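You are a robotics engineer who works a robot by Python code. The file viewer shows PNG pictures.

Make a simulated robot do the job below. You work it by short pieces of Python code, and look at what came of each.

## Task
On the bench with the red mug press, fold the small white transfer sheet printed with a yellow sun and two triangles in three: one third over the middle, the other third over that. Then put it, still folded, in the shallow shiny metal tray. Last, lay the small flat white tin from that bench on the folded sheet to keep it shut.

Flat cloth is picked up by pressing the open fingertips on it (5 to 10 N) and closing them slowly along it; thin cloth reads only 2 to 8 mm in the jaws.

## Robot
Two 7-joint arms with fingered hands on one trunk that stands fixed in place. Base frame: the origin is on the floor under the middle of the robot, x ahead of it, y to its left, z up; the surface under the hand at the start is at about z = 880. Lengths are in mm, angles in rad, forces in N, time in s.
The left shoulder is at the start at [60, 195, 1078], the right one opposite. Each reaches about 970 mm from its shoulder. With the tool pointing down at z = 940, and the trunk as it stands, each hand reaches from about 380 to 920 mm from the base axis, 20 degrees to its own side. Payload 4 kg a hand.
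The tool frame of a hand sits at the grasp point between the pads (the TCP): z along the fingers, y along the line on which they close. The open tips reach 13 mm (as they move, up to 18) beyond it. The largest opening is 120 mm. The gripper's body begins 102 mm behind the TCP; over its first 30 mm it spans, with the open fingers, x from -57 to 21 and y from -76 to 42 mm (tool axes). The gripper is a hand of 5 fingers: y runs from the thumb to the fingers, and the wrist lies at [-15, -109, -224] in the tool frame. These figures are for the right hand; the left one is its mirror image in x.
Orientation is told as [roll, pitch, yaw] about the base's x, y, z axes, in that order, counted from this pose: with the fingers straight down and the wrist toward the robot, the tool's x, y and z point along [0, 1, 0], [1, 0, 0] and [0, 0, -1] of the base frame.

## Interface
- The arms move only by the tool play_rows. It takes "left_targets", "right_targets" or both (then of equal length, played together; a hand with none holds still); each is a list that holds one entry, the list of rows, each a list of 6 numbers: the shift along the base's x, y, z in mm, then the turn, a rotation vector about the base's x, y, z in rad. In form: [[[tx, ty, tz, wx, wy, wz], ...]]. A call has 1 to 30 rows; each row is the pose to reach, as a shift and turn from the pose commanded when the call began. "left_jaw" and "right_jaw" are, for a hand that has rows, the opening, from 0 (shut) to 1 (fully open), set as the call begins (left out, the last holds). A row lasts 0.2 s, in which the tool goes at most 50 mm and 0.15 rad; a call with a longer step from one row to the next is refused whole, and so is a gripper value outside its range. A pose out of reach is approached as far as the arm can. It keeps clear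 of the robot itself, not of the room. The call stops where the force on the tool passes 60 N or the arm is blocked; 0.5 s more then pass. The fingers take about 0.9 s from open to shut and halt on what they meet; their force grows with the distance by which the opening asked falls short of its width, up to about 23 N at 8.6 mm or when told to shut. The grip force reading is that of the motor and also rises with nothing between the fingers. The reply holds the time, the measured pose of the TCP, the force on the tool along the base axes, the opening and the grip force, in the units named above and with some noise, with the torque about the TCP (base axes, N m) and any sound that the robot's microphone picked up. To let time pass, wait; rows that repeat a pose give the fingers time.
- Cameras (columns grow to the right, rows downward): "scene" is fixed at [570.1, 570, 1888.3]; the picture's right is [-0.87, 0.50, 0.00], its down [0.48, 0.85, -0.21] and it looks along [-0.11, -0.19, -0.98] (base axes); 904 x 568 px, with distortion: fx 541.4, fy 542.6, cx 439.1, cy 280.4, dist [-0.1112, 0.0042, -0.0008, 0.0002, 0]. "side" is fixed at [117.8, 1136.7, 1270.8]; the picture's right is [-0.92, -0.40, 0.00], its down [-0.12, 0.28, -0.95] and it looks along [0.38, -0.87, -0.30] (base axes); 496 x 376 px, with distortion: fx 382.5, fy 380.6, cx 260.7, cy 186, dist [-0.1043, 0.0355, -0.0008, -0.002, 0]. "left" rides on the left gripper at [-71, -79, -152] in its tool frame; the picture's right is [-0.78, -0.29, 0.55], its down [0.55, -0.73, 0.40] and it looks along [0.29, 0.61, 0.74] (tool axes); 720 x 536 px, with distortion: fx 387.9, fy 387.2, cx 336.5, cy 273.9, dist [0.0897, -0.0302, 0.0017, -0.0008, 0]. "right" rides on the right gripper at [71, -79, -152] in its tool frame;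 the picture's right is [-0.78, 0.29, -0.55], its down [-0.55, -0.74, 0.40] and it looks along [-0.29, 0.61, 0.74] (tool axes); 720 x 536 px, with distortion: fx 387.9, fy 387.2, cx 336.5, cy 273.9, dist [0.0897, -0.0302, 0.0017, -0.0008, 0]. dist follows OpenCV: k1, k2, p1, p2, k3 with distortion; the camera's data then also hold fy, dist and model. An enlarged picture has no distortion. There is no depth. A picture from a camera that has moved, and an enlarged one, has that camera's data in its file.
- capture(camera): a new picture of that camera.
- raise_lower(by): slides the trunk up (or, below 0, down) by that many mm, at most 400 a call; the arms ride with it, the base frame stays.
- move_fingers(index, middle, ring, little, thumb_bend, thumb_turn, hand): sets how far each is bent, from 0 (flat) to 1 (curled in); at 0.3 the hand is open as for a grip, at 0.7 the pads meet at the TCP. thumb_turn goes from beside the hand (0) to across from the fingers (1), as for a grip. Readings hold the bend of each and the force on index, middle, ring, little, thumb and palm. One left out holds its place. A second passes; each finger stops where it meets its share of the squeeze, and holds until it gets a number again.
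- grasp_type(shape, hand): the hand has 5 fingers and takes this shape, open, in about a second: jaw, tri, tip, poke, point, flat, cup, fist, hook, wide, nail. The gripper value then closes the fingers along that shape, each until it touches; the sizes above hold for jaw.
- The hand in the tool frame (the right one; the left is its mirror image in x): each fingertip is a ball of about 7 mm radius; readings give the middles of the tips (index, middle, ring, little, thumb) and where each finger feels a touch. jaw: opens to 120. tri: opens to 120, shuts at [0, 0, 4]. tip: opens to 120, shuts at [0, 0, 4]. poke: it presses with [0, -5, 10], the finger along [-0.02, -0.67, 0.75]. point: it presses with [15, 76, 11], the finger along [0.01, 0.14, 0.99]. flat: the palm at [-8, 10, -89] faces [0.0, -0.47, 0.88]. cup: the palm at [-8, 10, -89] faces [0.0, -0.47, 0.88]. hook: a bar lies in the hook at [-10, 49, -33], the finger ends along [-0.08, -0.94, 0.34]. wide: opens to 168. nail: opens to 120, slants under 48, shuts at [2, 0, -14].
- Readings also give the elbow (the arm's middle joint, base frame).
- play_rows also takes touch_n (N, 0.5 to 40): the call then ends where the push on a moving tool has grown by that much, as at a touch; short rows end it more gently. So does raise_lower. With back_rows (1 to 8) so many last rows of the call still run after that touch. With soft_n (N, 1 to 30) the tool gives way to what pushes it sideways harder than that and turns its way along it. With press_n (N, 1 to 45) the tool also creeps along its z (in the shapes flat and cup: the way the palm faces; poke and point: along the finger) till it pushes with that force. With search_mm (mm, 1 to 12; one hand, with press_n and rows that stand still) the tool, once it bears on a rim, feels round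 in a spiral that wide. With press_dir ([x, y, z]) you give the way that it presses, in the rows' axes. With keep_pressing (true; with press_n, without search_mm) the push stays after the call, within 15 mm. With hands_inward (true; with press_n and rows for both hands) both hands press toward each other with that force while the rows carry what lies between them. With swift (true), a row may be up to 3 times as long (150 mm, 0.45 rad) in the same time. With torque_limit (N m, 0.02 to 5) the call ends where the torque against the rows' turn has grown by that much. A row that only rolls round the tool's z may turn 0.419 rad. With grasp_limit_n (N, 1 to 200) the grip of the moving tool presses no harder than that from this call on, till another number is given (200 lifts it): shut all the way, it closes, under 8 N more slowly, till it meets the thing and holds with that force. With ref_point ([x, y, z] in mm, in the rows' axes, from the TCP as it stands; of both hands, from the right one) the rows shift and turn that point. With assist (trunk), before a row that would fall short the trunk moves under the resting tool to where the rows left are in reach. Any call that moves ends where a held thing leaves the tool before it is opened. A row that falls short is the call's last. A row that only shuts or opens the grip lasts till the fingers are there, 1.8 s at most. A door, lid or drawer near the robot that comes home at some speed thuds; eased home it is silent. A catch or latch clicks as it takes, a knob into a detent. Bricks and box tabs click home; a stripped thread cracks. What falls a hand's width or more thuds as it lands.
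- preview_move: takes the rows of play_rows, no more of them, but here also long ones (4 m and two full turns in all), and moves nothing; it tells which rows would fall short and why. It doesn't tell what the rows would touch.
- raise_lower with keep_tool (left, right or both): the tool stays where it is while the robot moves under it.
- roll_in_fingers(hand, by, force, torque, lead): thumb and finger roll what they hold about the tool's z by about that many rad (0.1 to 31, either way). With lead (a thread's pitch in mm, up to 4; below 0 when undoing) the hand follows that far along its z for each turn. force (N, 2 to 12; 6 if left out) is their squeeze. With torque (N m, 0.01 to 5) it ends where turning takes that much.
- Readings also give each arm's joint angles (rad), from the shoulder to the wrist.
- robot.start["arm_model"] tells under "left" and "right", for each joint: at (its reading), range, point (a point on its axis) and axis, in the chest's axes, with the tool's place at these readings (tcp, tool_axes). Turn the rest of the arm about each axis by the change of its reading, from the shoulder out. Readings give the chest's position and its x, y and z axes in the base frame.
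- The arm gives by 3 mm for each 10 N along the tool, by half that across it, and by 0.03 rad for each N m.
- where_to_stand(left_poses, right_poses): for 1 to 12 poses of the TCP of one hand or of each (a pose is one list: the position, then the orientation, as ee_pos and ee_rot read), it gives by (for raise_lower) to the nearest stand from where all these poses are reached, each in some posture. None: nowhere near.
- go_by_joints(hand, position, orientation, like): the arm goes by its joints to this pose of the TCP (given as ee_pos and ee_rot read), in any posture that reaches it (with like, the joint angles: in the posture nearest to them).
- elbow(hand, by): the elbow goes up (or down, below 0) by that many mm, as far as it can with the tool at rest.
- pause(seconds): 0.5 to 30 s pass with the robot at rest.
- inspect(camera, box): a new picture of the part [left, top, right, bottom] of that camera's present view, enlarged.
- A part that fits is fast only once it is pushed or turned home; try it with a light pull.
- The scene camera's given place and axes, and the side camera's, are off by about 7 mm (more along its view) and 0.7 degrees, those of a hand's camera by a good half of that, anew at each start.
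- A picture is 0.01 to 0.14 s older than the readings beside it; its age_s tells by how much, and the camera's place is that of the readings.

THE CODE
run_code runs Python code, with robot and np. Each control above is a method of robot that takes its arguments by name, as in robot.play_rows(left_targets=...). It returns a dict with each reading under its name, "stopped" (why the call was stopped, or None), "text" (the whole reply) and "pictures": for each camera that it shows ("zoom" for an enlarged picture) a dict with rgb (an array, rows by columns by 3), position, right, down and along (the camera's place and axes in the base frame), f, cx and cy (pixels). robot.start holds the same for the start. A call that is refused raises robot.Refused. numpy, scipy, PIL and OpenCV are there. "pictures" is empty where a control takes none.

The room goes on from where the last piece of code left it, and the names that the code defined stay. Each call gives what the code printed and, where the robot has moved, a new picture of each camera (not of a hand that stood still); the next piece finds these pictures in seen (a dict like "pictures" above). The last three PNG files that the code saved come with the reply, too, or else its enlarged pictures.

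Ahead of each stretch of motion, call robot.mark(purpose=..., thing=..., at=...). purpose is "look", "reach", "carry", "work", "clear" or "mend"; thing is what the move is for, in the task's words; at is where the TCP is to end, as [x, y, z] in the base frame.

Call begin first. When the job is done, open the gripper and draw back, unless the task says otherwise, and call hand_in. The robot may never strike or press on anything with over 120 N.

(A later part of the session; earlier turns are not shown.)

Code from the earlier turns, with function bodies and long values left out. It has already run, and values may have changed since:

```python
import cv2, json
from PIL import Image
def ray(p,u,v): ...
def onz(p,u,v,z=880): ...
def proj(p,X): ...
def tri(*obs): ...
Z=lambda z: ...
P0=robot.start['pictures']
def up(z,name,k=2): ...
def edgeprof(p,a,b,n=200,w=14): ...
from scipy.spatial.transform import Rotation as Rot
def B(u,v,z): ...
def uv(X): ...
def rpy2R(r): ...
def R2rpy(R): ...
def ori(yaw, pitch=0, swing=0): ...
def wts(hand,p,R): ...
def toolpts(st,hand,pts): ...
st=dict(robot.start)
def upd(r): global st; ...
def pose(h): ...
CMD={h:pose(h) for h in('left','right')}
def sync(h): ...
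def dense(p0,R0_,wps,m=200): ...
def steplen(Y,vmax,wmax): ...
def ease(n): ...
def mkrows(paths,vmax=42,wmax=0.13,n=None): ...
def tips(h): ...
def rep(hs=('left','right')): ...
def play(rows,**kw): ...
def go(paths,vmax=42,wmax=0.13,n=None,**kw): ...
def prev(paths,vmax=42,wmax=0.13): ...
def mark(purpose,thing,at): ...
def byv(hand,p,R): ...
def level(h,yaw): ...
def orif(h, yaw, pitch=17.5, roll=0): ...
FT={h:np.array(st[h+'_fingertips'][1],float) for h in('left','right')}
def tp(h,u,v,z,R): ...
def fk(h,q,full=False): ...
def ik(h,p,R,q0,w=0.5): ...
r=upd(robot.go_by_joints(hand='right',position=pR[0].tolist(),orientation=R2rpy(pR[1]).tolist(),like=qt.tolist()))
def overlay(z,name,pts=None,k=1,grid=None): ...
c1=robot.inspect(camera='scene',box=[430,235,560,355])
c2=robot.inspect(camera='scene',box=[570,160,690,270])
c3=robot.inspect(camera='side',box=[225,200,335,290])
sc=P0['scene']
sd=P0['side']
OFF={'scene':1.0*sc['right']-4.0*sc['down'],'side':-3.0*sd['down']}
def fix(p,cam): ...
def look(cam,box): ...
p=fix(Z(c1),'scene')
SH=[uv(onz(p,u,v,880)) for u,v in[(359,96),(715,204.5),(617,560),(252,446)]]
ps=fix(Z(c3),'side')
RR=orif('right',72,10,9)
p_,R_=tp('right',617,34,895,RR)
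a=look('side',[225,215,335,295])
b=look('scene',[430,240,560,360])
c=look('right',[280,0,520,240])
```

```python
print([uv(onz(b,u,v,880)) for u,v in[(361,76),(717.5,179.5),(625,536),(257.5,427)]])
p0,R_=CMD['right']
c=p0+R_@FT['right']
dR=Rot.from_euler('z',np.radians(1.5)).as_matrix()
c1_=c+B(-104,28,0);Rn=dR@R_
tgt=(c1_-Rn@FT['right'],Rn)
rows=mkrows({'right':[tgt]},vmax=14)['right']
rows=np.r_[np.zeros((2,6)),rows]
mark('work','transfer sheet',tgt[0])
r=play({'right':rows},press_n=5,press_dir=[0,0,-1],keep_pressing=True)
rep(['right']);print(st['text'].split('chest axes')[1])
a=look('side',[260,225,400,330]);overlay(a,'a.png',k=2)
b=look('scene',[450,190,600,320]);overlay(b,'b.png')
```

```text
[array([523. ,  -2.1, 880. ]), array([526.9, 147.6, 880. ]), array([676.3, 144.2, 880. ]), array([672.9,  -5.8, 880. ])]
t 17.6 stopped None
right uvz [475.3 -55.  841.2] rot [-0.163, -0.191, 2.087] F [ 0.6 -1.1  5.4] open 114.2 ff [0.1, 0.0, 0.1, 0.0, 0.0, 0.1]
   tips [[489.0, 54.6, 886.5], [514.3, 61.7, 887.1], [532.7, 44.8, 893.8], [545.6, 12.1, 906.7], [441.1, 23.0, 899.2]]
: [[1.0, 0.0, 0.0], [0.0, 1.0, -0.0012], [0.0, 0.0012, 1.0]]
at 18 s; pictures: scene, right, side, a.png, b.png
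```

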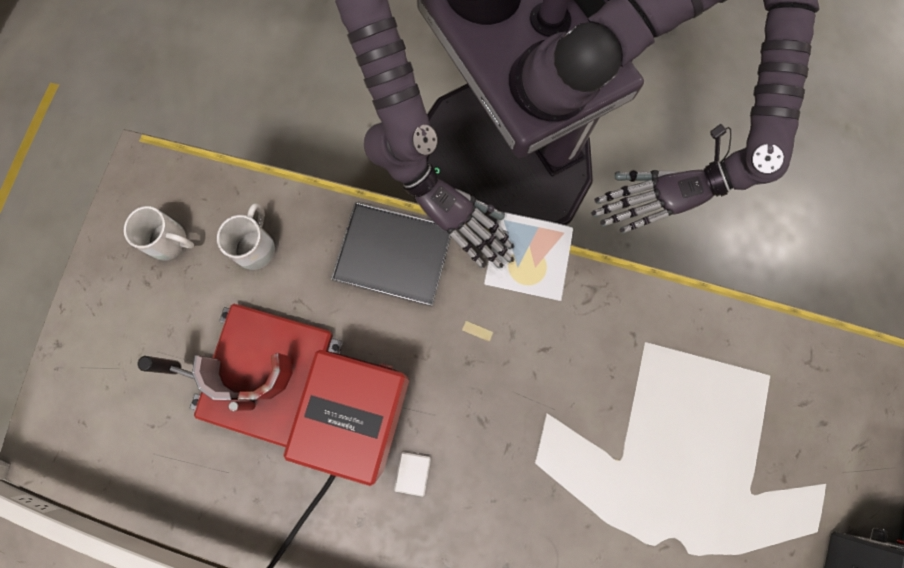

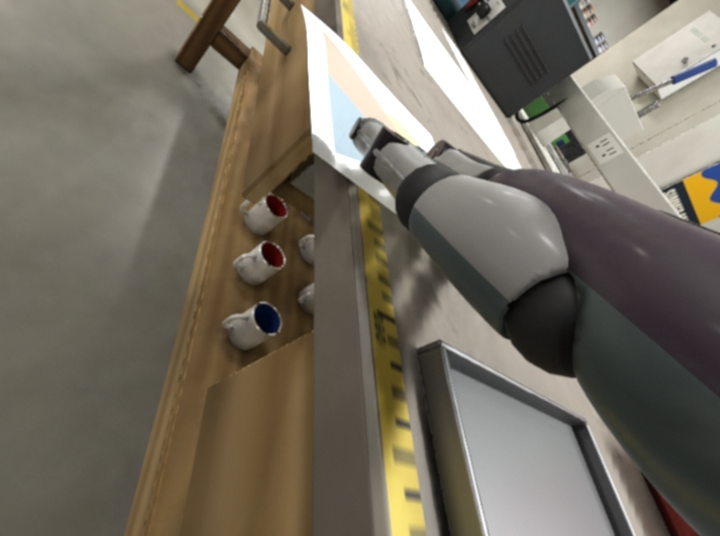

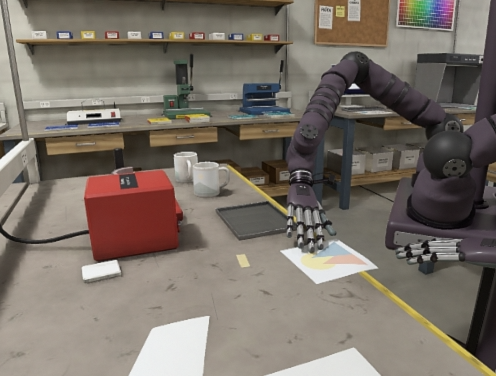

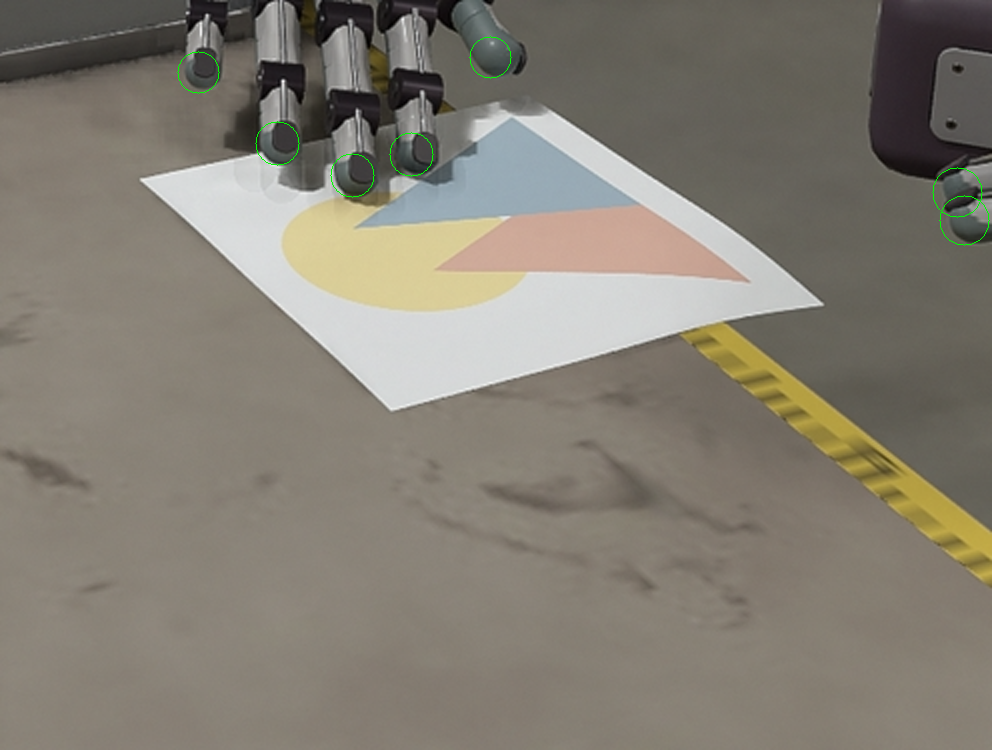

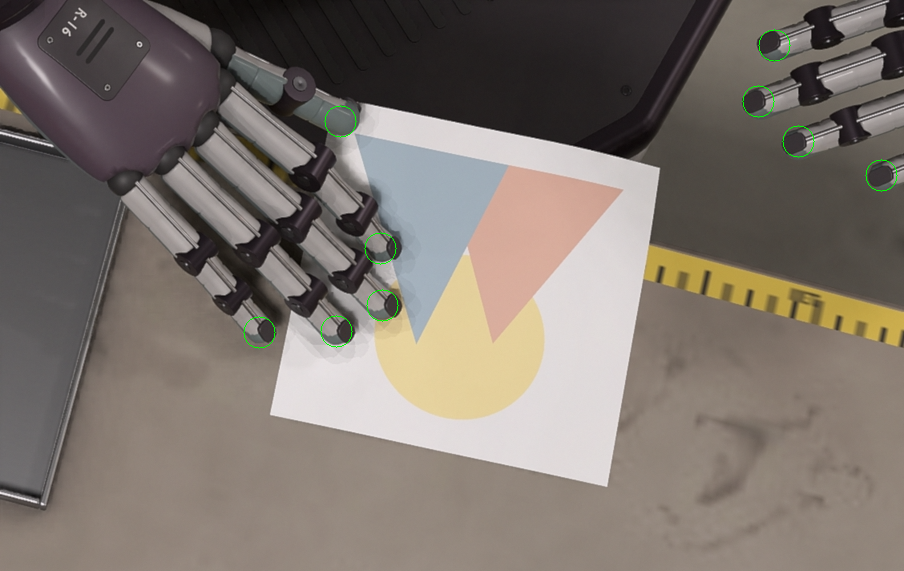

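```python
def T2(*obs):
    X,e=tri(*obs);return uv(X),e
print('nearL',T2((b,660,168.5),(a,823/2,304.5/2)))
print('farL',T2((b,607.5,486.5),(a,391/2,410.5/2)))
print('farR',T2((b,270,414),(a,140/2,179/2)))
print('redtip',T2((b,623,190),(a,750/2,282/2)),'bluecorner',T2((b,355,134),(a,512/2,117/2)),'join',T2((b,508,165.5),(a,635/2,204/2)))
c=look('right',[250,0,470,220]);overlay(c,'c.png')
d=look('left',[160,60,460,330]);overlay(d,'b.png')
```

```text
nearL (array([415.6, 168.6, 877.1]), [1.3, 1.3])
farL (array([564.8, 176.5, 880.1]), [1.0, 1.0])
farR (array([572.5,  26.6, 879.3]), [0.5, 0.5])
redtip (array([431.1, 154.2, 880.2]), [1.2, 1.2]) bluecorner (array([437.3,  31.9, 879.8]), [0.8, 0.8]) join (array([434.6, 101.4, 880.9]), [0.2, 0.2])
at 18 s; pictures: c.png, b.png
```

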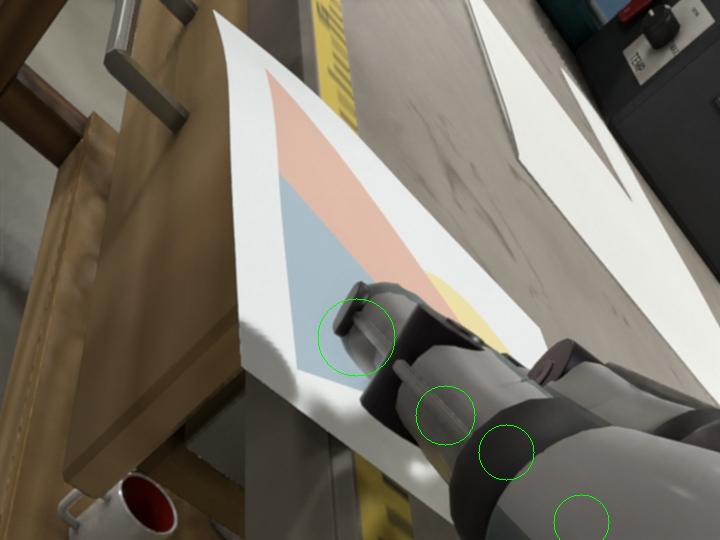

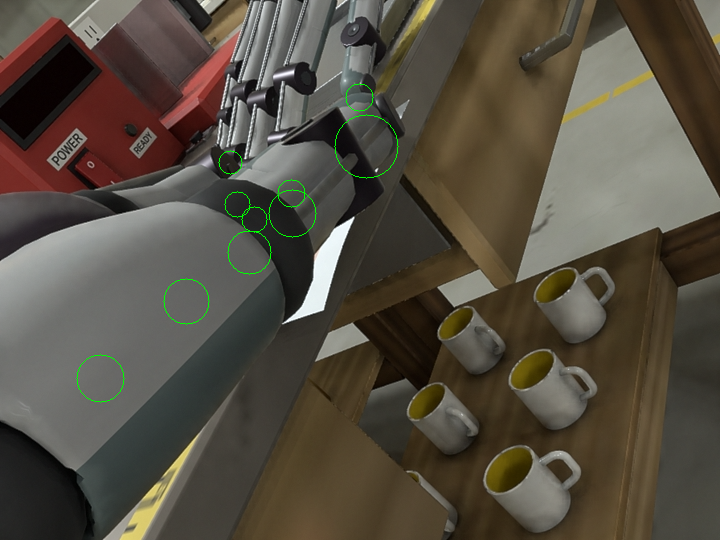

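```python
from scipy.optimize import minimize
def simfold(path,L=112,lg=60,mu=1.0,alpha=15,holder=True,ds=2.0,step=1.0,hal=18):
    # x = s (from free edge toward holder); clamp at x=L; chain runs toward -x
    N=int(L/ds);th=np.zeros(N);EI=1.0;w=EI/lg**3;kc=0.02
    def nodes(th): return np.c_[L-np.cumsum(np.cos(th))*ds,np.cumsum(np.sin(th))*ds]
    def caps(P,c,d,r):
        t=np.clip((P-c)@d,0,100);Q=P-c-t[:,None]*d;n=np.linalg.norm(Q,axis=1)+1e-9
        return np.maximum(r-n,0),Q/n[:,None]
    path=np.array(path,float)
    if path.shape[1]==2: path=np.c_[path,np.full(len(path),alpha)]
    t=np.r_[0,np.cumsum(np.linalg.norm(np.diff(path[:,:2],axis=0),axis=1))]
    ss=np.arange(0,t[-1]+step,step);pp=np.stack([np.interp(ss,t,path[:,j]) for j in range(3)],1)
    hc=np.array([L,7.6]);hd=np.array([np.cos(np.radians(hal)),np.sin(np.radians(hal))])
    out=[];cprev=pp[0,:2];lam=np.zeros(N);nn=np.zeros((N,2));Pp=nodes(th)
    for x,z,al in pp:
        c=np.array([x,z]);d=np.array([-np.cos(np.radians(al)),np.sin(np.radians(al))]);dc=c-cprev
        tt=np.c_[-nn[:,1],nn[:,0]]
        def f(th):
            P=nodes(th);dth=np.diff(np.r_[0,th]);E=.5*EI*(dth**2).sum()/ds+w*ds*P[:,1].sum()
            G=np.zeros((N,2));G[:,1]+=w*ds
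            pen=np.maximum(-P[:,1],0);E+=.5*kc*(pen**2).sum();G[:,1]-=kc*pen
            pe,n=caps(P,c,d,7.5);E+=.5*kc*(pe**2).sum();G-=kc*pe[:,None]*n
            if holder:
                pe,n=caps(P,hc,hd,7.5);E+=.5*kc*(pe**2).sum();G-=kc*pe[:,None]*n
            sl=((P-Pp-dc)*tt).sum(1);q=np.sqrt(sl**2+0.03**2);E+=(mu*lam*q).sum();G+=(mu*lam*sl/q)[:,None]*tt
            Gs=np.cumsum(G[::-1],0)[::-1]
            g=ds*(Gs[:,0]*np.sin(th)+Gs[:,1]*np.cos(th))+EI/ds*(dth-np.r_[dth[1:],0])
            return E*100,g*100
        th=minimize(f,th,jac=True,method='L-BFGS-B',options=dict(maxiter=300,ftol=1e-13,gtol=1e-6)).x
        Pp=nodes(th);pe,nn=caps(Pp,c,d,7.5);lam=kc*pe;cprev=c
        m=L-ds*(1+np.argmax(pe)) if pe.max()>0 else np.nan
        out.append((c,d,Pp.copy(),m,np.abs(np.diff(th)).max()/ds))
    return out
def drawsim(outs,name,every=14):
    k=3;img=np.full((290*((len(outs)+1)//2),1000,3),255,np.uint8)
    for j,(lab,out) in enumerate(outs):
        ox,oy=60+500*(j%2),280+290*(j//2);F=lambda P:np.c_[ox+k*P[:,0],oy-k*P[:,1]].astype(np.int32)
        idx=list(range(0,len(out),every))+[len(out)-1]
        for i in idx:
            c,d,P,m,kk=out[i];col=(int(255*i/len(out)),0,int(255-255*i/len(out)))
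            cv2.polylines(img,[F(P)],False,col,1);cv2.circle(img,tuple(F(c[None])[0].tolist()),7*k,col,1)
        for s in(0,50,100): cv2.line(img,(ox+k*s,oy),(ox+k*s,oy+8),(0,0,0),2)
        cv2.putText(img,lab+' edge %.0f'%out[-1][2][-1,0],(ox,oy-262),0,.5,(0,0,0))
    Image.fromarray(img).save(name)
import time;t0=time.time()
pa=[(22,-8),(22,8),(30,30),(48,48),(72,52),(84,38),(76,20),(66,10)]
pb=[(25,-8),(25,8),(32,25),(50,36),(68,34),(72,22),(66,10)]
outs=[(f'{n} mu{mu}',simfold(p,mu=mu,step=1.5)) for n,p in(('a',pa),('b',pb)) for mu in(0.4,1.0)]
drawsim(outs,'a.png',9);print(time.time()-t0)
for l,o in outs: print(l,[x[3] for x in o[::9]])
```

```text
14.527725458145142
a mu0.4 [np.float64(0.0), np.float64(22.0), np.float64(24.0), np.float64(26.0), np.float64(28.0), np.float64(32.0), np.float64(38.0), np.float64(48.0), np.float64(64.0), np.float64(70.0), np.float64(68.0)]
a mu1.0 [np.float64(0.0), np.float64(22.0), np.float64(24.0), np.float64(26.0), np.float64(28.0), np.float64(30.0), np.float64(34.0), np.float64(38.0), np.float64(42.0), np.float64(44.0), np.float64(46.0)]
b mu0.4 [np.float64(0.0), np.float64(26.0), np.float64(28.0), np.float64(32.0), np.float64(40.0), np.float64(50.0), np.float64(62.0), np.float64(66.0)]
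b mu1.0 [np.float64(0.0), np.float64(24.0), np.float64(28.0), np.float64(32.0), np.float64(38.0), np.float64(50.0), np.float64(60.0), np.float64(66.0)]
at 18 s; pictures: a.png
```

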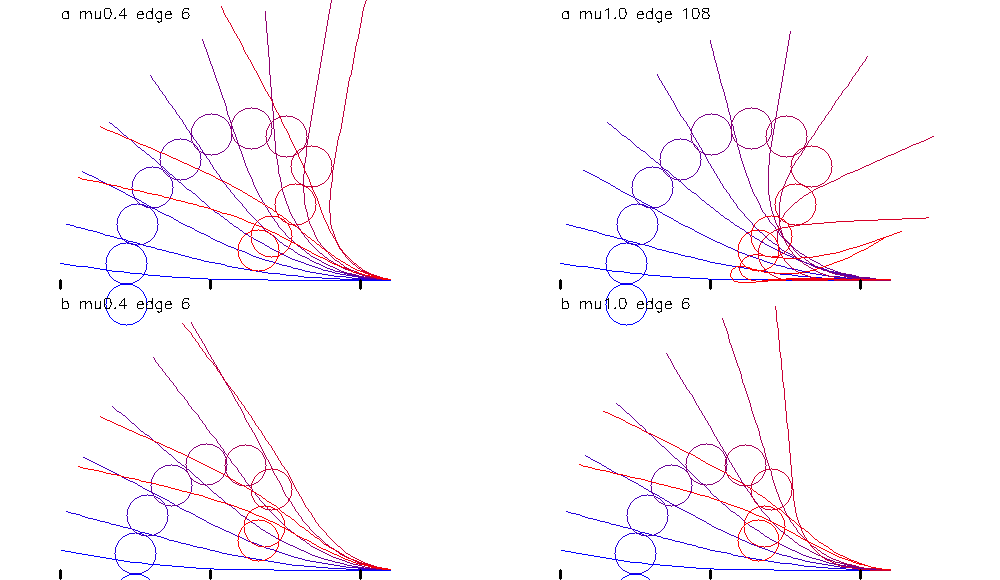

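```python
pc=[(15,-8,12),(15,8,12),(22,30,14),(38,52,18),(60,64,22),(84,62,26),(98,48,28),(97,33,28),(86,22,28),(72,16,28)]
pd=[(15,-8,12),(15,8,12),(22,30,14),(38,52,18),(58,61,22),(78,59,26),(90,46,28),(88,32,28),(79,22,28),(70,16,28)]
outs=[(f'{n} mu{mu} lg{lg}',simfold(p,mu=mu,lg=lg,step=1.5)) for mu,lg in((0.5,70),(0.9,70),(1.3,45)) for n,p in(('c',pc),('d',pd))]
drawsim(outs,'a.png',10)
for l,o in outs: print(l,[float(x[3]) for x in o[::10]],round(1/max(x[4] for x in o),1))
```

```text
c mu0.5 lg70 [0.0, 16.0, 18.0, 18.0, 20.0, 22.0, 24.0, 28.0, 32.0, 36.0, 38.0, 40.0, 40.0] 4.6
d mu0.5 lg70 [0.0, 16.0, 18.0, 18.0, 20.0, 22.0, 26.0, 32.0, 46.0, 52.0, 54.0, 54.0] 4.1
c mu0.9 lg70 [0.0, 16.0, 18.0, 18.0, 20.0, 22.0, 24.0, 28.0, 30.0, 34.0, 36.0, 38.0, 38.0] 4.7
d mu0.9 lg70 [0.0, 16.0, 18.0, 18.0, 20.0, 22.0, 24.0, 28.0, 32.0, 36.0, 38.0, 38.0] 4.6
c mu1.3 lg45 [0.0, 16.0, 18.0, 18.0, 20.0, 20.0, 22.0, 26.0, 28.0, 32.0, 34.0, 34.0, 36.0] 4.9
d mu1.3 lg45 [0.0, 16.0, 18.0, 18.0, 20.0, 20.0, 22.0, 26.0, 30.0, 32.0, 34.0, 36.0] 4.9
at 18 s; pictures: a.png
```

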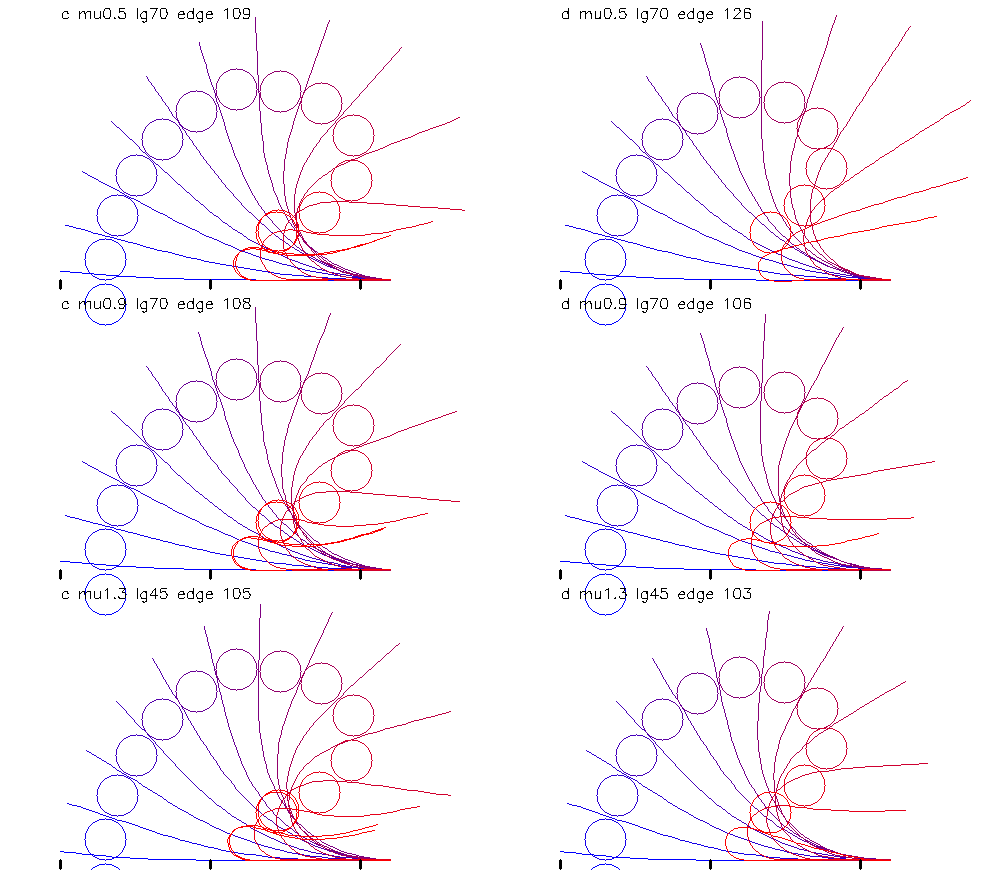

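```python
FT['left']=np.array(st['left_fingertips'][1],float)
Ra=orif('left',-55,17.5,0);Rb=orif('left',-57,17.5,5);Rc=orif('left',-87,15,4)
wp=[tp('left',384,165,868,Ra),tp('left',396,150,855,Ra),tp('left',423,140,855,Ra),tp('left',424,140,880,Ra),tp('left',428,141,893,Rb),tp('left',460,146,894,orif('left',-72,16,5)),tp('left',494,155,893,Rc)]
prev({'left':wp},vmax=18,wmax=0.1)
rows=mkrows({'left':wp},vmax=18,wmax=0.1)['left']
for x in rows:
    R=Rot.from_rotvec(x[3:]).as_matrix()@CMD['left'][1];p=CMD['left'][0]+x[:3]
    print(*[uv(p+R@np.array(t)) for t in st['left_fingertips'][:4]])
```

```text
19 every row is in reach
left fingertips at the last pose, as now bent (base frame): [[214.0, 450.0, 896.0], [239.0, 459.0, 894.0], [246.0, 482.0, 899.0], [240.0, 517.0, 908.0], [156.0, 455.0, 909.0]]
[366.5 194.  923. ] [391.9 193.7 918.9] [406.4 213.5 922.8] [414.  249.  929.1]
[362.4 190.5 914.5] [387.8 190.8 910.5] [401.8 211.  914.4] [408.4 246.7 920.7]
[358.8 183.7 901. ] [384.1 185.  897. ] [397.3 205.8 900.9] [402.6 241.7 907.2]
[358.1 175.  887.2] [383.4 177.1 883.2] [396.  198.3 887. ] [400.2 234.3 893.4]
[358.7 164.3 873.9] [384.  166.8 869.9] [396.3 188.1 873.7] [399.9 224.2 880.1]
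[364.3 153.1 862.2] [389.5 155.5 858.2] [401.8 176.9 862.1] [405.5 213.  868.4]
[378.2 143.9 859. ] [403.5 146.3 855. ] [415.7 167.7 858.8] [419.4 203.8 865.2]
[394.8 138.3 859. ] [420.1 140.7 855. ] [432.4 162.1 858.8] [436.  198.2 865.2]
[398.3 137.6 873.5] [423.6 140.  869.5] [435.9 161.3 873.3] [439.5 197.4 879.6]
[399.4 137.7 889.9] [424.8 140.  886.4] [437.1 161.2 890.8] [440.8 197.2 897.8]
[404.9 140.3 895.6] [430.4 141.7 893.6] [443.4 162.2 899.4] [448.3 197.7 907.8]
[414.3 143.6 896.6] [439.9 143.2 894.5] [454.3 162.7 900.4] [461.6 197.7 909.1]
[423.2 146.6 896.7] [448.7 144.2 894.4] [464.6 162.5 900.4] [474.7 196.7 909.3]
[432.2 149.8 896.5] [457.4 145.5 894.1] [474.7 162.5 900.1] [487.4 195.8 909.2]
[441.6 153.5 896.3] [466.4 147.4 893.8] [484.9 163.  899.9] [500.  195.4 909. ]
[451.2 157.5 896.3] [475.5 149.7 893.6] [495.1 163.9 899.6] [512.5 195.  908.8]
[461.  161.7 896.2] [484.7 152.2 893.3] [505.2 165.1 899.3] [524.8 194.8 908.5]
[467.7 164.6 896.1] [490.9 154.  893.1] [512.  165.9 899. ] [533.  194.8 908.2]
[471.  166.1 896. ] [494. 155. 893.] [515.4 166.4 898.8] [537.  194.7 908. ]
at 18 s; pictures: scene, side
```

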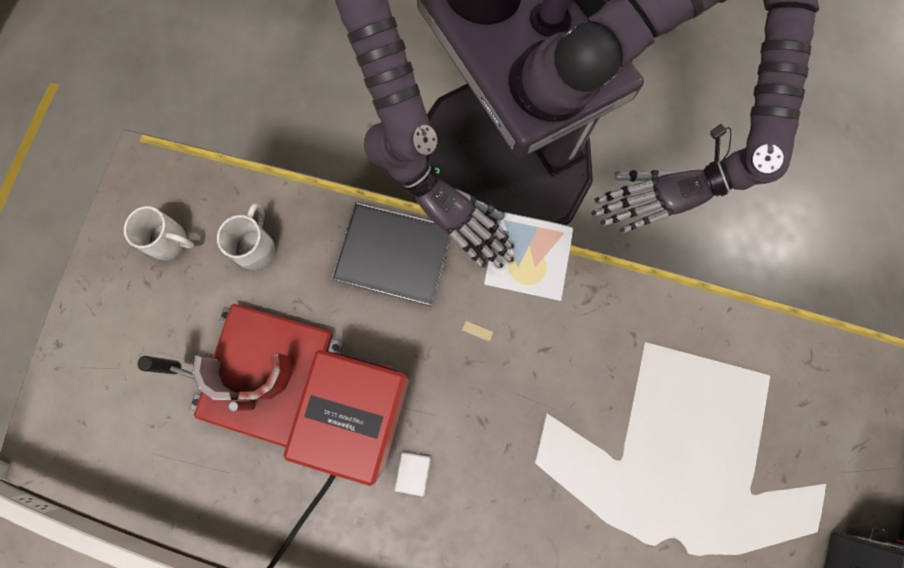

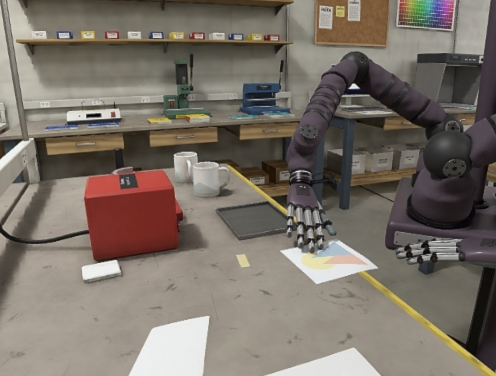

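```python
mark('reach','transfer sheet',wp[4][0])
go({'left':wp[:5]},vmax=18,wmax=0.1)
rep()
a=look('side',[270,205,420,317]);overlay(a,'a.png',k=2)
b=look('scene',[470,180,630,320]);overlay(b,'b.png')
```

```text
t 20.8 stopped None
left uvz [357.8 236.2 836.2] rot [0.091, -0.303, -0.238] F [ 0.1 -0.2 -0.3] open 114.0 ff [0.0, 0.0, 0.1, 0.0, 0.0, 0.0]
   tips [[400.2, 139.9, 894.8], [425.7, 141.6, 892.7], [438.4, 162.2, 898.5], [442.9, 197.8, 906.9], [343.8, 160.3, 905.3]]
right uvz [475.  -54.3 841.6] rot [-0.164, -0.19, 2.09] F [-0.8 -0.3  6.2] open 0.0 ff [0.1, 0.1, 0.0, 0.0, 0.0, 0.1]
   tips [[488.8, 57.6, 887.0], [514.1, 61.5, 886.8], [532.1, 45.7, 894.1], [545.1, 13.1, 907.0], [440.6, 23.7, 899.5]]
at 21 s; pictures: scene, left, side, a.png, b.png
```

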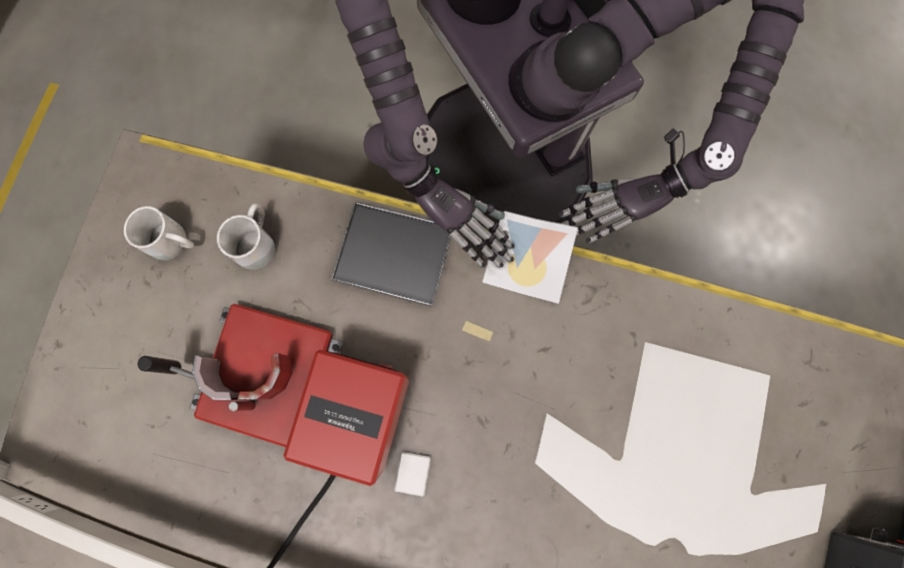

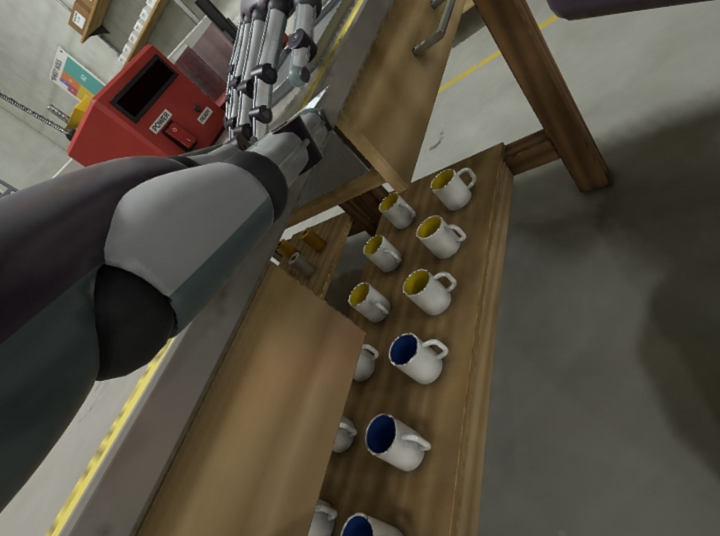

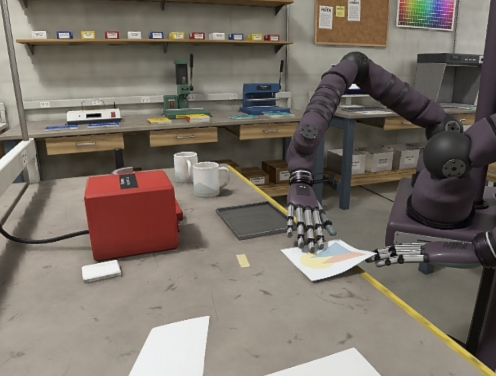

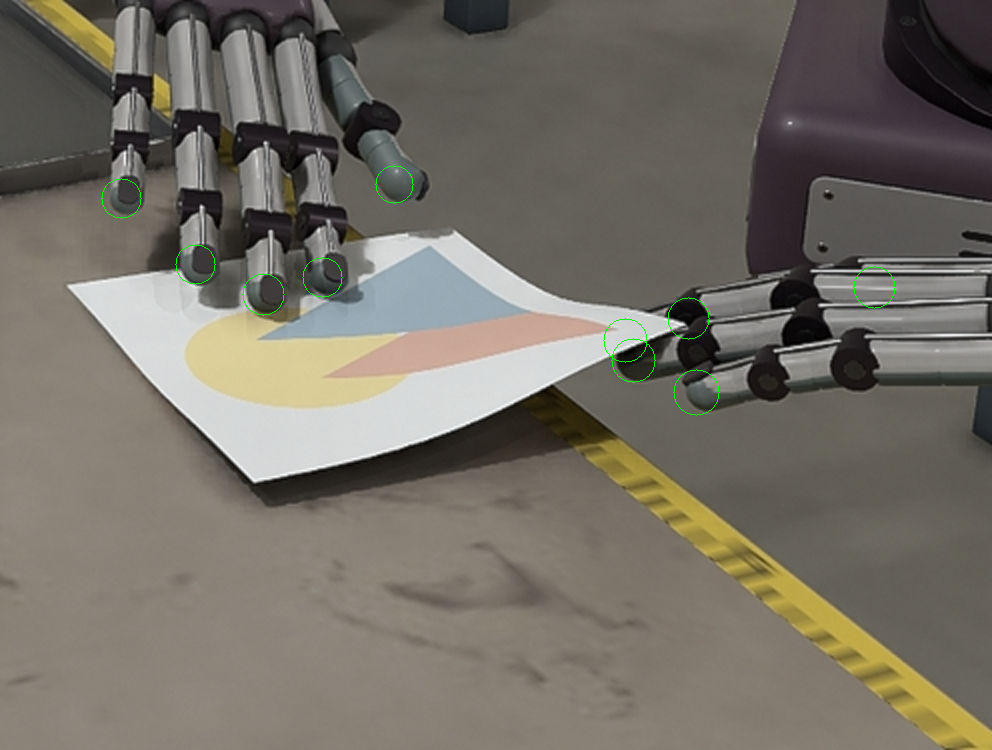

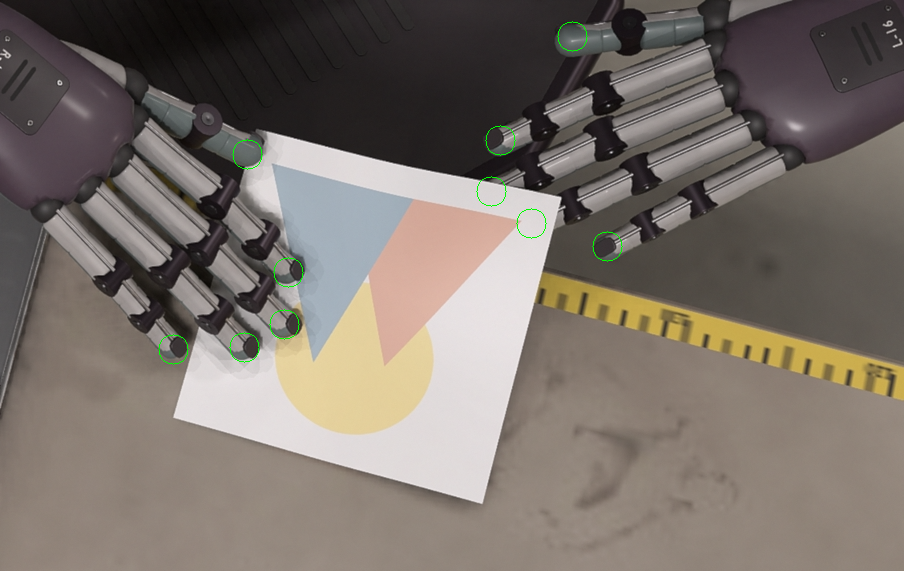

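```python
print('nearL',T2((b,561,197.5),(a,687/2,324/2)))
print('farL',T2((b,482.5,503.5),(a,254/2,482/2)))
print('farR',T2((b,173.5,417),(a,67/2,285/2)))
print('bluecorner',T2((b,272,163.5),(a,430/2,245/2)))
def cop(h):
    F=uv(st[h+'_wrist_force']);M=uv(st[h+'_torque'])*1000;p=uv(st[h+'_ee_pos']);dz=880-p[2]
    return F,p[0]+(dz*F[0]-M[1])/F[2],p[1]+(M[0]+dz*F[1])/F[2]
print(cop('right'),st['right_torque'],[k for k in st if 'touch' in k or 'mean' in k])
print(st['text'])
```

```text
nearL (array([427.1, 171.3, 913. ]), [0.6, 0.6])
farL (array([575.2, 170.8, 890.3]), [0.6, 0.6])
farR (array([569.9,  22.4, 881.7]), [0.8, 0.8])
bluecorner (array([433.9,  37.7, 879.7]), [1.2, 1.2])
(array([-0.8, -0.3,  6.2]), np.float64(509.6962538169638), np.float64(50.00841635720604)) [0.64, 0.29, 0.01] []
time: 20.8
left_ee_pos: [86.0, 420.0, 836.2]
left_ee_rot: [0.091, -0.303, -0.238]
left_wrist_force: [0.2, -0.1, -0.3]
left_torque: [0.02, 0.03, 0.02]
left_opening: 114.0
left_gripper_force: 0.1
left_shape: flat
left_bend: [0.0, 0.01, 0.0, 0.0, 0.33, 0.0]
left_finger forces: [0.0, 0.0, 0.1, 0.0, 0.0, 0.0]
left_fingertips: [[-11.6, 117.0, -26.0], [10.5, 127.7, -18.4], [32.8, 118.9, -25.2], [56.5, 94.6, -39.5], [-46.8, 75.5, -53.3]]
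left_joint angles: [0.202, -1.084, -1.382, 2.534, -0.188, 0.719, -1.826]
left_elbow: [-249.6, 229.4, 1248.1]
right_ee_pos: [374.3, 297.5, 841.6]
right_ee_rot: [-0.164, -0.19, 2.09]
right_wrist_force: [-0.4, -0.8, 6.2]
right_still pressing with: 5
right_torque: [0.64, 0.29, 0.01]
right_opening: 0.0
right_gripper_force: 0.1
right_shape: flat
right_bend: [0.0, 0.0, 0.0, 0.0, 0.34, 0.0]
right_finger forces: [0.1, 0.1, 0.0, 0.0, 0.0, 0.1]
right_fingertips: [[12.1, 118.1, -25.8], [-10.6, 128.3, -19.9], [-33.3, 119.4, -25.4], [-57.1, 94.3, -39.7], [45.8, 75.9, -52.5]]
right_joint angles: [-0.424, 1.038, 0.515, 1.716, 0.243, 0.372, -1.621]
right_elbow: [345.7, -105.0, 1271.3]
left joints allow a turn about the tool's z of: [1.745, -0.873]
trunk travel left (down, up): [-501.0, 89.0]
chest position: [-0.3, 0.4, 1078.1]
chest axes: [[1.0, 0.0, 0.0], [0.0, 1.0, -0.0011], [0.0, 0.0011, 1.0]]
at 21 s; pictures: none, as the robot has not moved
```

```python
SA=np.radians(-2.0);O1=np.array([500.3,174.7])
def S1(a,s): return O1+a*np.array([np.cos(SA),np.sin(SA)])+s*np.array([np.sin(SA),-np.cos(SA)])
wp=[tp('left',*S1(-40,28),895,orif('left',-72,16,5)),tp('left',*S1(0,19),895,orif('left',-91,15,2))]
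mark('work','transfer sheet',wp[-1][0])
go({'left':wp},vmax=13,wmax=0.1)
rep()
a=look('side',[260,195,410,307]);overlay(a,'a.png',k=2)
b=look('scene',[470,190,630,320]);overlay(b,'b.png')
```

```text
t 24.2 stopped None
left uvz [492.4 274.9 844.4] rot [0.034, -0.261, -0.811] F [-0.2 -1.1 -0.2] open 114.0 ff [0.0, 0.0, 0.0, 0.0, 0.0, 0.0]
   tips [[477.2, 168.8, 899.3], [499.2, 156.1, 895.5], [521.5, 166.0, 900.5], [545.4, 192.8, 908.8], [442.3, 216.5, 913.8]]
right uvz [475.4 -54.5 841.5] rot [-0.165, -0.192, 2.09] F [-0.1  0.1  5.9] open 114.3 ff [0.0, 0.1, 0.0, 0.1, 0.0, 0.0]
   tips [[489.2, 56.7, 887.5], [514.4, 61.2, 887.0], [532.4, 45.4, 894.2], [545.4, 12.8, 907.1], [440.9, 23.4, 899.4]]
at 24 s; pictures: scene, left, side, a.png, b.png
```

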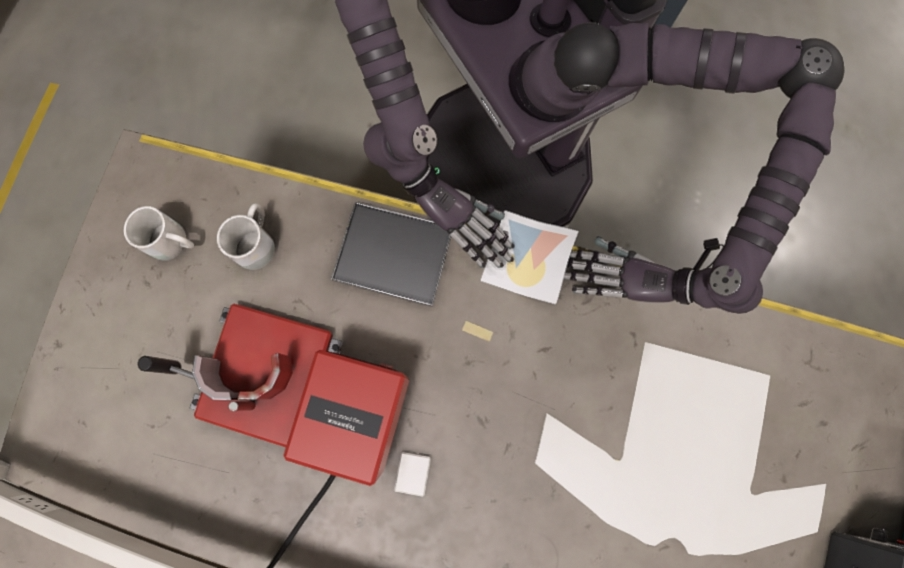

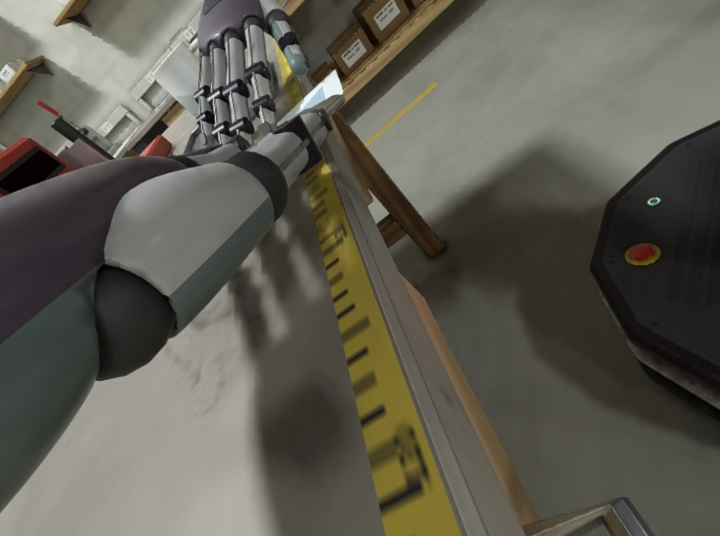

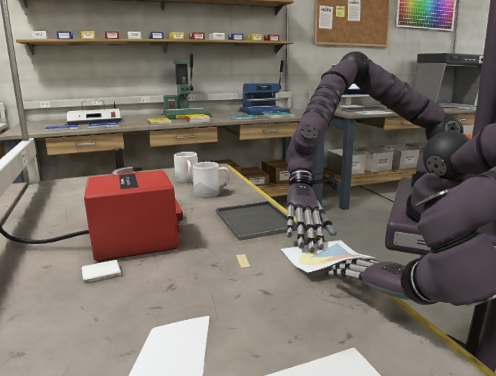

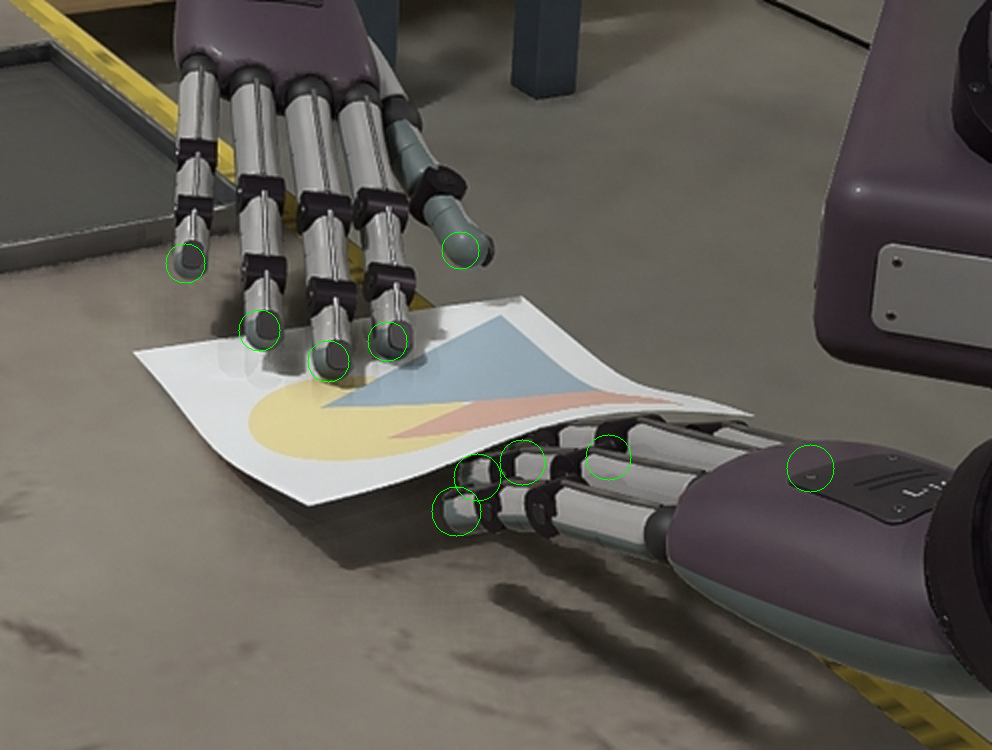

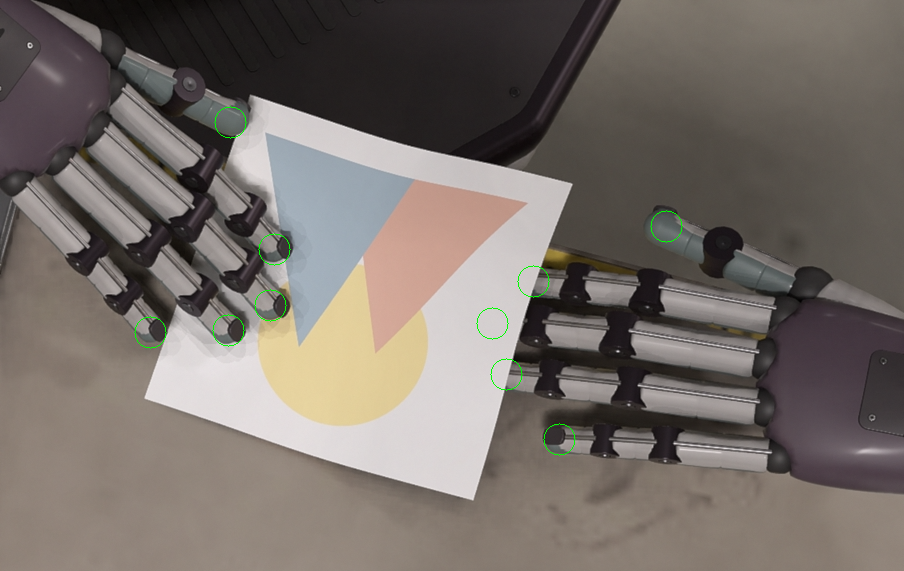

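```python
print('nearL',T2((b,573,183.5),(a,754/2,414.5/2)))
print('farL',T2((b,473,500),(a,307/2,505/2)))
print('farR',T2((b,144.5,398),(a,133/2,352/2)))
print('nearR',T2((b,250,94.5),(a,521/2,295/2)))
print('bluecorner',T2((b,265,133),(a,501/2,315/2)))
print(cop('right'))
print(uv(onz(b,521,329,912)))
c=look('right',[250,0,520,220]);overlay(c,'c.png')
```

```text
nearL (array([430.7, 175.3, 907.5]), [1.2, 1.2])
farL (array([578.4, 164.5, 901.9]), [1.0, 1.0])
farR (array([567.4,  18.2, 879.2]), [0.6, 0.6])
nearR (array([418.1,  29.5, 879.9]), [0.7, 0.7])
bluecorner (array([433.8,  40.6, 879.7]), [1.0, 1.0])
(array([-0.1,  0.1,  5.9]), np.float64(510.88105394907114), np.float64(53.807230590086895))
[503.4 166.1 912. ]
at 24 s; pictures: c.png
```

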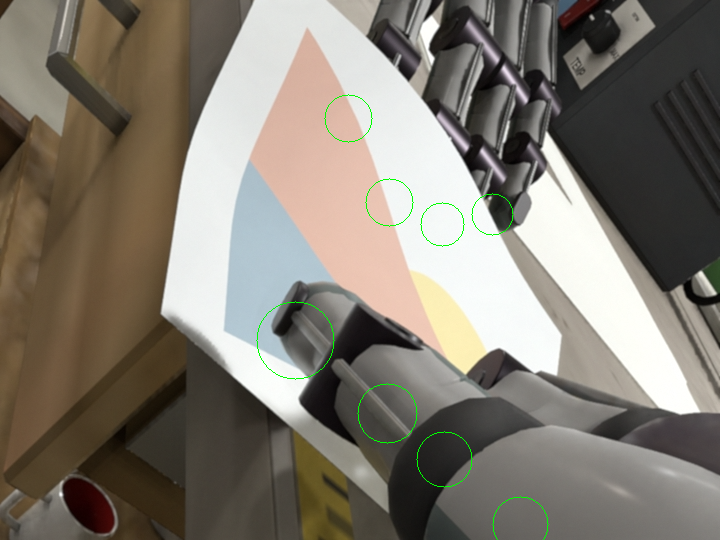

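```python
mark('work','transfer sheet',st['right_ee_pos'])
r=upd(robot.move_fingers(hand='right',index=0.015,ring=0.05))
rep(['right']);print(cop('right'),st['right_bend']);print(r['text'])
```

```text
t 25.7 stopped None
right uvz [475.5 -54.3 841.8] rot [-0.164, -0.193, 2.092] F [-0.6 -0.4  5.6] open 46.4 ff [0.1, 0.0, 0.1, 0.1, 0.0, 0.1]
   tips [[488.1, 58.4, 891.3], [514.3, 60.7, 886.8], [530.6, 39.6, 886.8], [545.3, 13.0, 907.5], [440.8, 23.4, 899.9]]
(array([-0.6, -0.4,  5.6]), np.float64(519.5820628158751), np.float64(58.96765478823537)) [0.0, 0.0, 0.05, 0.0, 0.34, 0.0]
time: 25.7
left_ee_pos: [154.0, 542.6, 844.4]
left_ee_rot: [0.034, -0.26, -0.812]
left_wrist_force: [-0.5, 0.4, -0.4]
left_mean force: [-0.08, 0.25, 0.17]
left_torque: [0.0, -0.01, 0.01]
left_opening: 114.0
left_gripper_force: 0.0
left_shape: flat
left_bend: [0.0, 0.01, 0.0, 0.0, 0.33, 0.0]
left_finger forces: [0.0, 0.0, 0.0, 0.0, 0.0, 0.1]
left_fingertips: [[-11.6, 117.0, -26.0], [10.5, 127.7, -18.4], [32.8, 118.9, -25.2], [56.5, 94.6, -39.5], [-46.8, 75.5, -53.3]]
left_joint angles: [-0.518, -0.998, -1.487, 1.983, -0.328, 1.19, -1.784]
left_elbow: [-178.1, 428.1, 1199.6]
right_ee_pos: [374.6, 297.8, 841.8]
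right_ee_rot: [-0.164, -0.193, 2.092]
right_wrist_force: [-0.1, -0.7, 5.6]
right_mean force: [-0.01, 0.05, 5.79]
right_torque: [0.65, 0.27, 0.03]
right_opening: 46.4
right_gripper_force: 0.0
right_shape: fingers
right_bend: [0.0, 0.0, 0.05, 0.0, 0.34, 0.0]
right_finger forces: [0.1, 0.0, 0.1, 0.1, 0.0, 0.1]
right_fingertips: [[12.6, 119.5, -29.5], [-10.8, 127.5, -19.4], [-32.3, 111.7, -19.0], [-57.1, 94.3, -39.7], [45.8, 75.9, -52.5]]
right_joint angles: [-0.419, 1.037, 0.518, 1.717, 0.244, 0.37, -1.625]
right_elbow: [348.2, -109.8, 1269.8]
trunk travel left (down, up): [-501.0, 89.0]
chest position: [0.1, 1.1, 1078.1]
chest axes: [[1.0, 0.0, -0.0003], [0.0, 1.0, -0.0018], [0.0003, 0.0018, 1.0]]
at 26 s; pictures: scene, right, side
```

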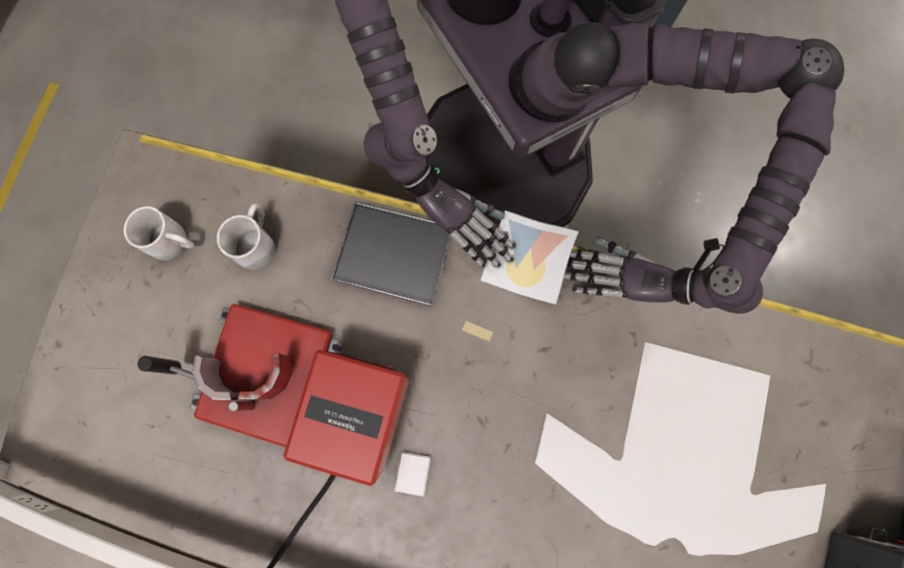

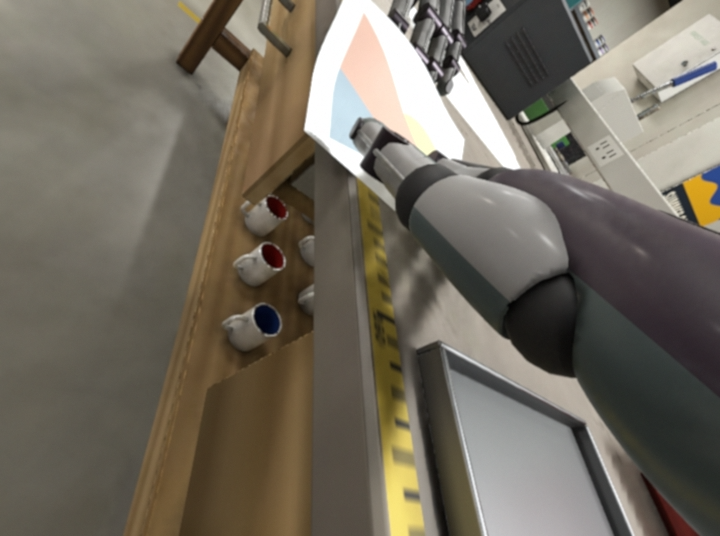

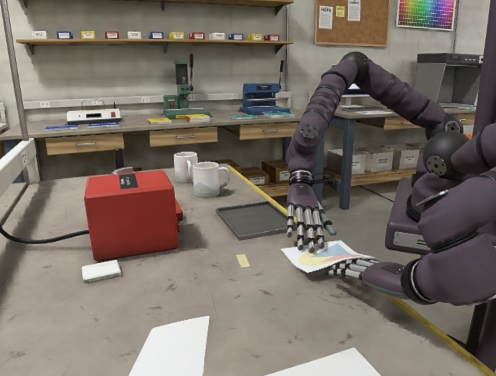

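```python
r=upd(robot.capture(camera='right'))
rep(['right']);print(cop('right'),st['right_bend'],st['right_fingertips'])
a=look('side',[270,215,350,275]);overlay(a,'a.png',k=2)
```

```text
t 25.7 stopped None
right uvz [475.5 -54.3 841.8] rot [-0.164, -0.193, 2.092] F [-0.6 -0.4  5.6] open 46.4 ff [0.1, 0.0, 0.1, 0.1, 0.0, 0.1]
   tips [[488.1, 58.4, 891.3], [514.3, 60.7, 886.8], [530.6, 39.6, 886.8], [545.3, 13.0, 907.5], [440.8, 23.4, 899.9]]
(array([-0.6, -0.4,  5.6]), np.float64(519.5820628158751), np.float64(58.96765478823537)) [0.0, 0.0, 0.05, 0.0, 0.34, 0.0] [[12.6, 119.5, -29.5], [-10.8, 127.5, -19.4], [-32.3, 111.7, -19.0], [-57.1, 94.3, -39.7], [45.8, 75.9, -52.5]]
at 26 s; pictures: a.png
```

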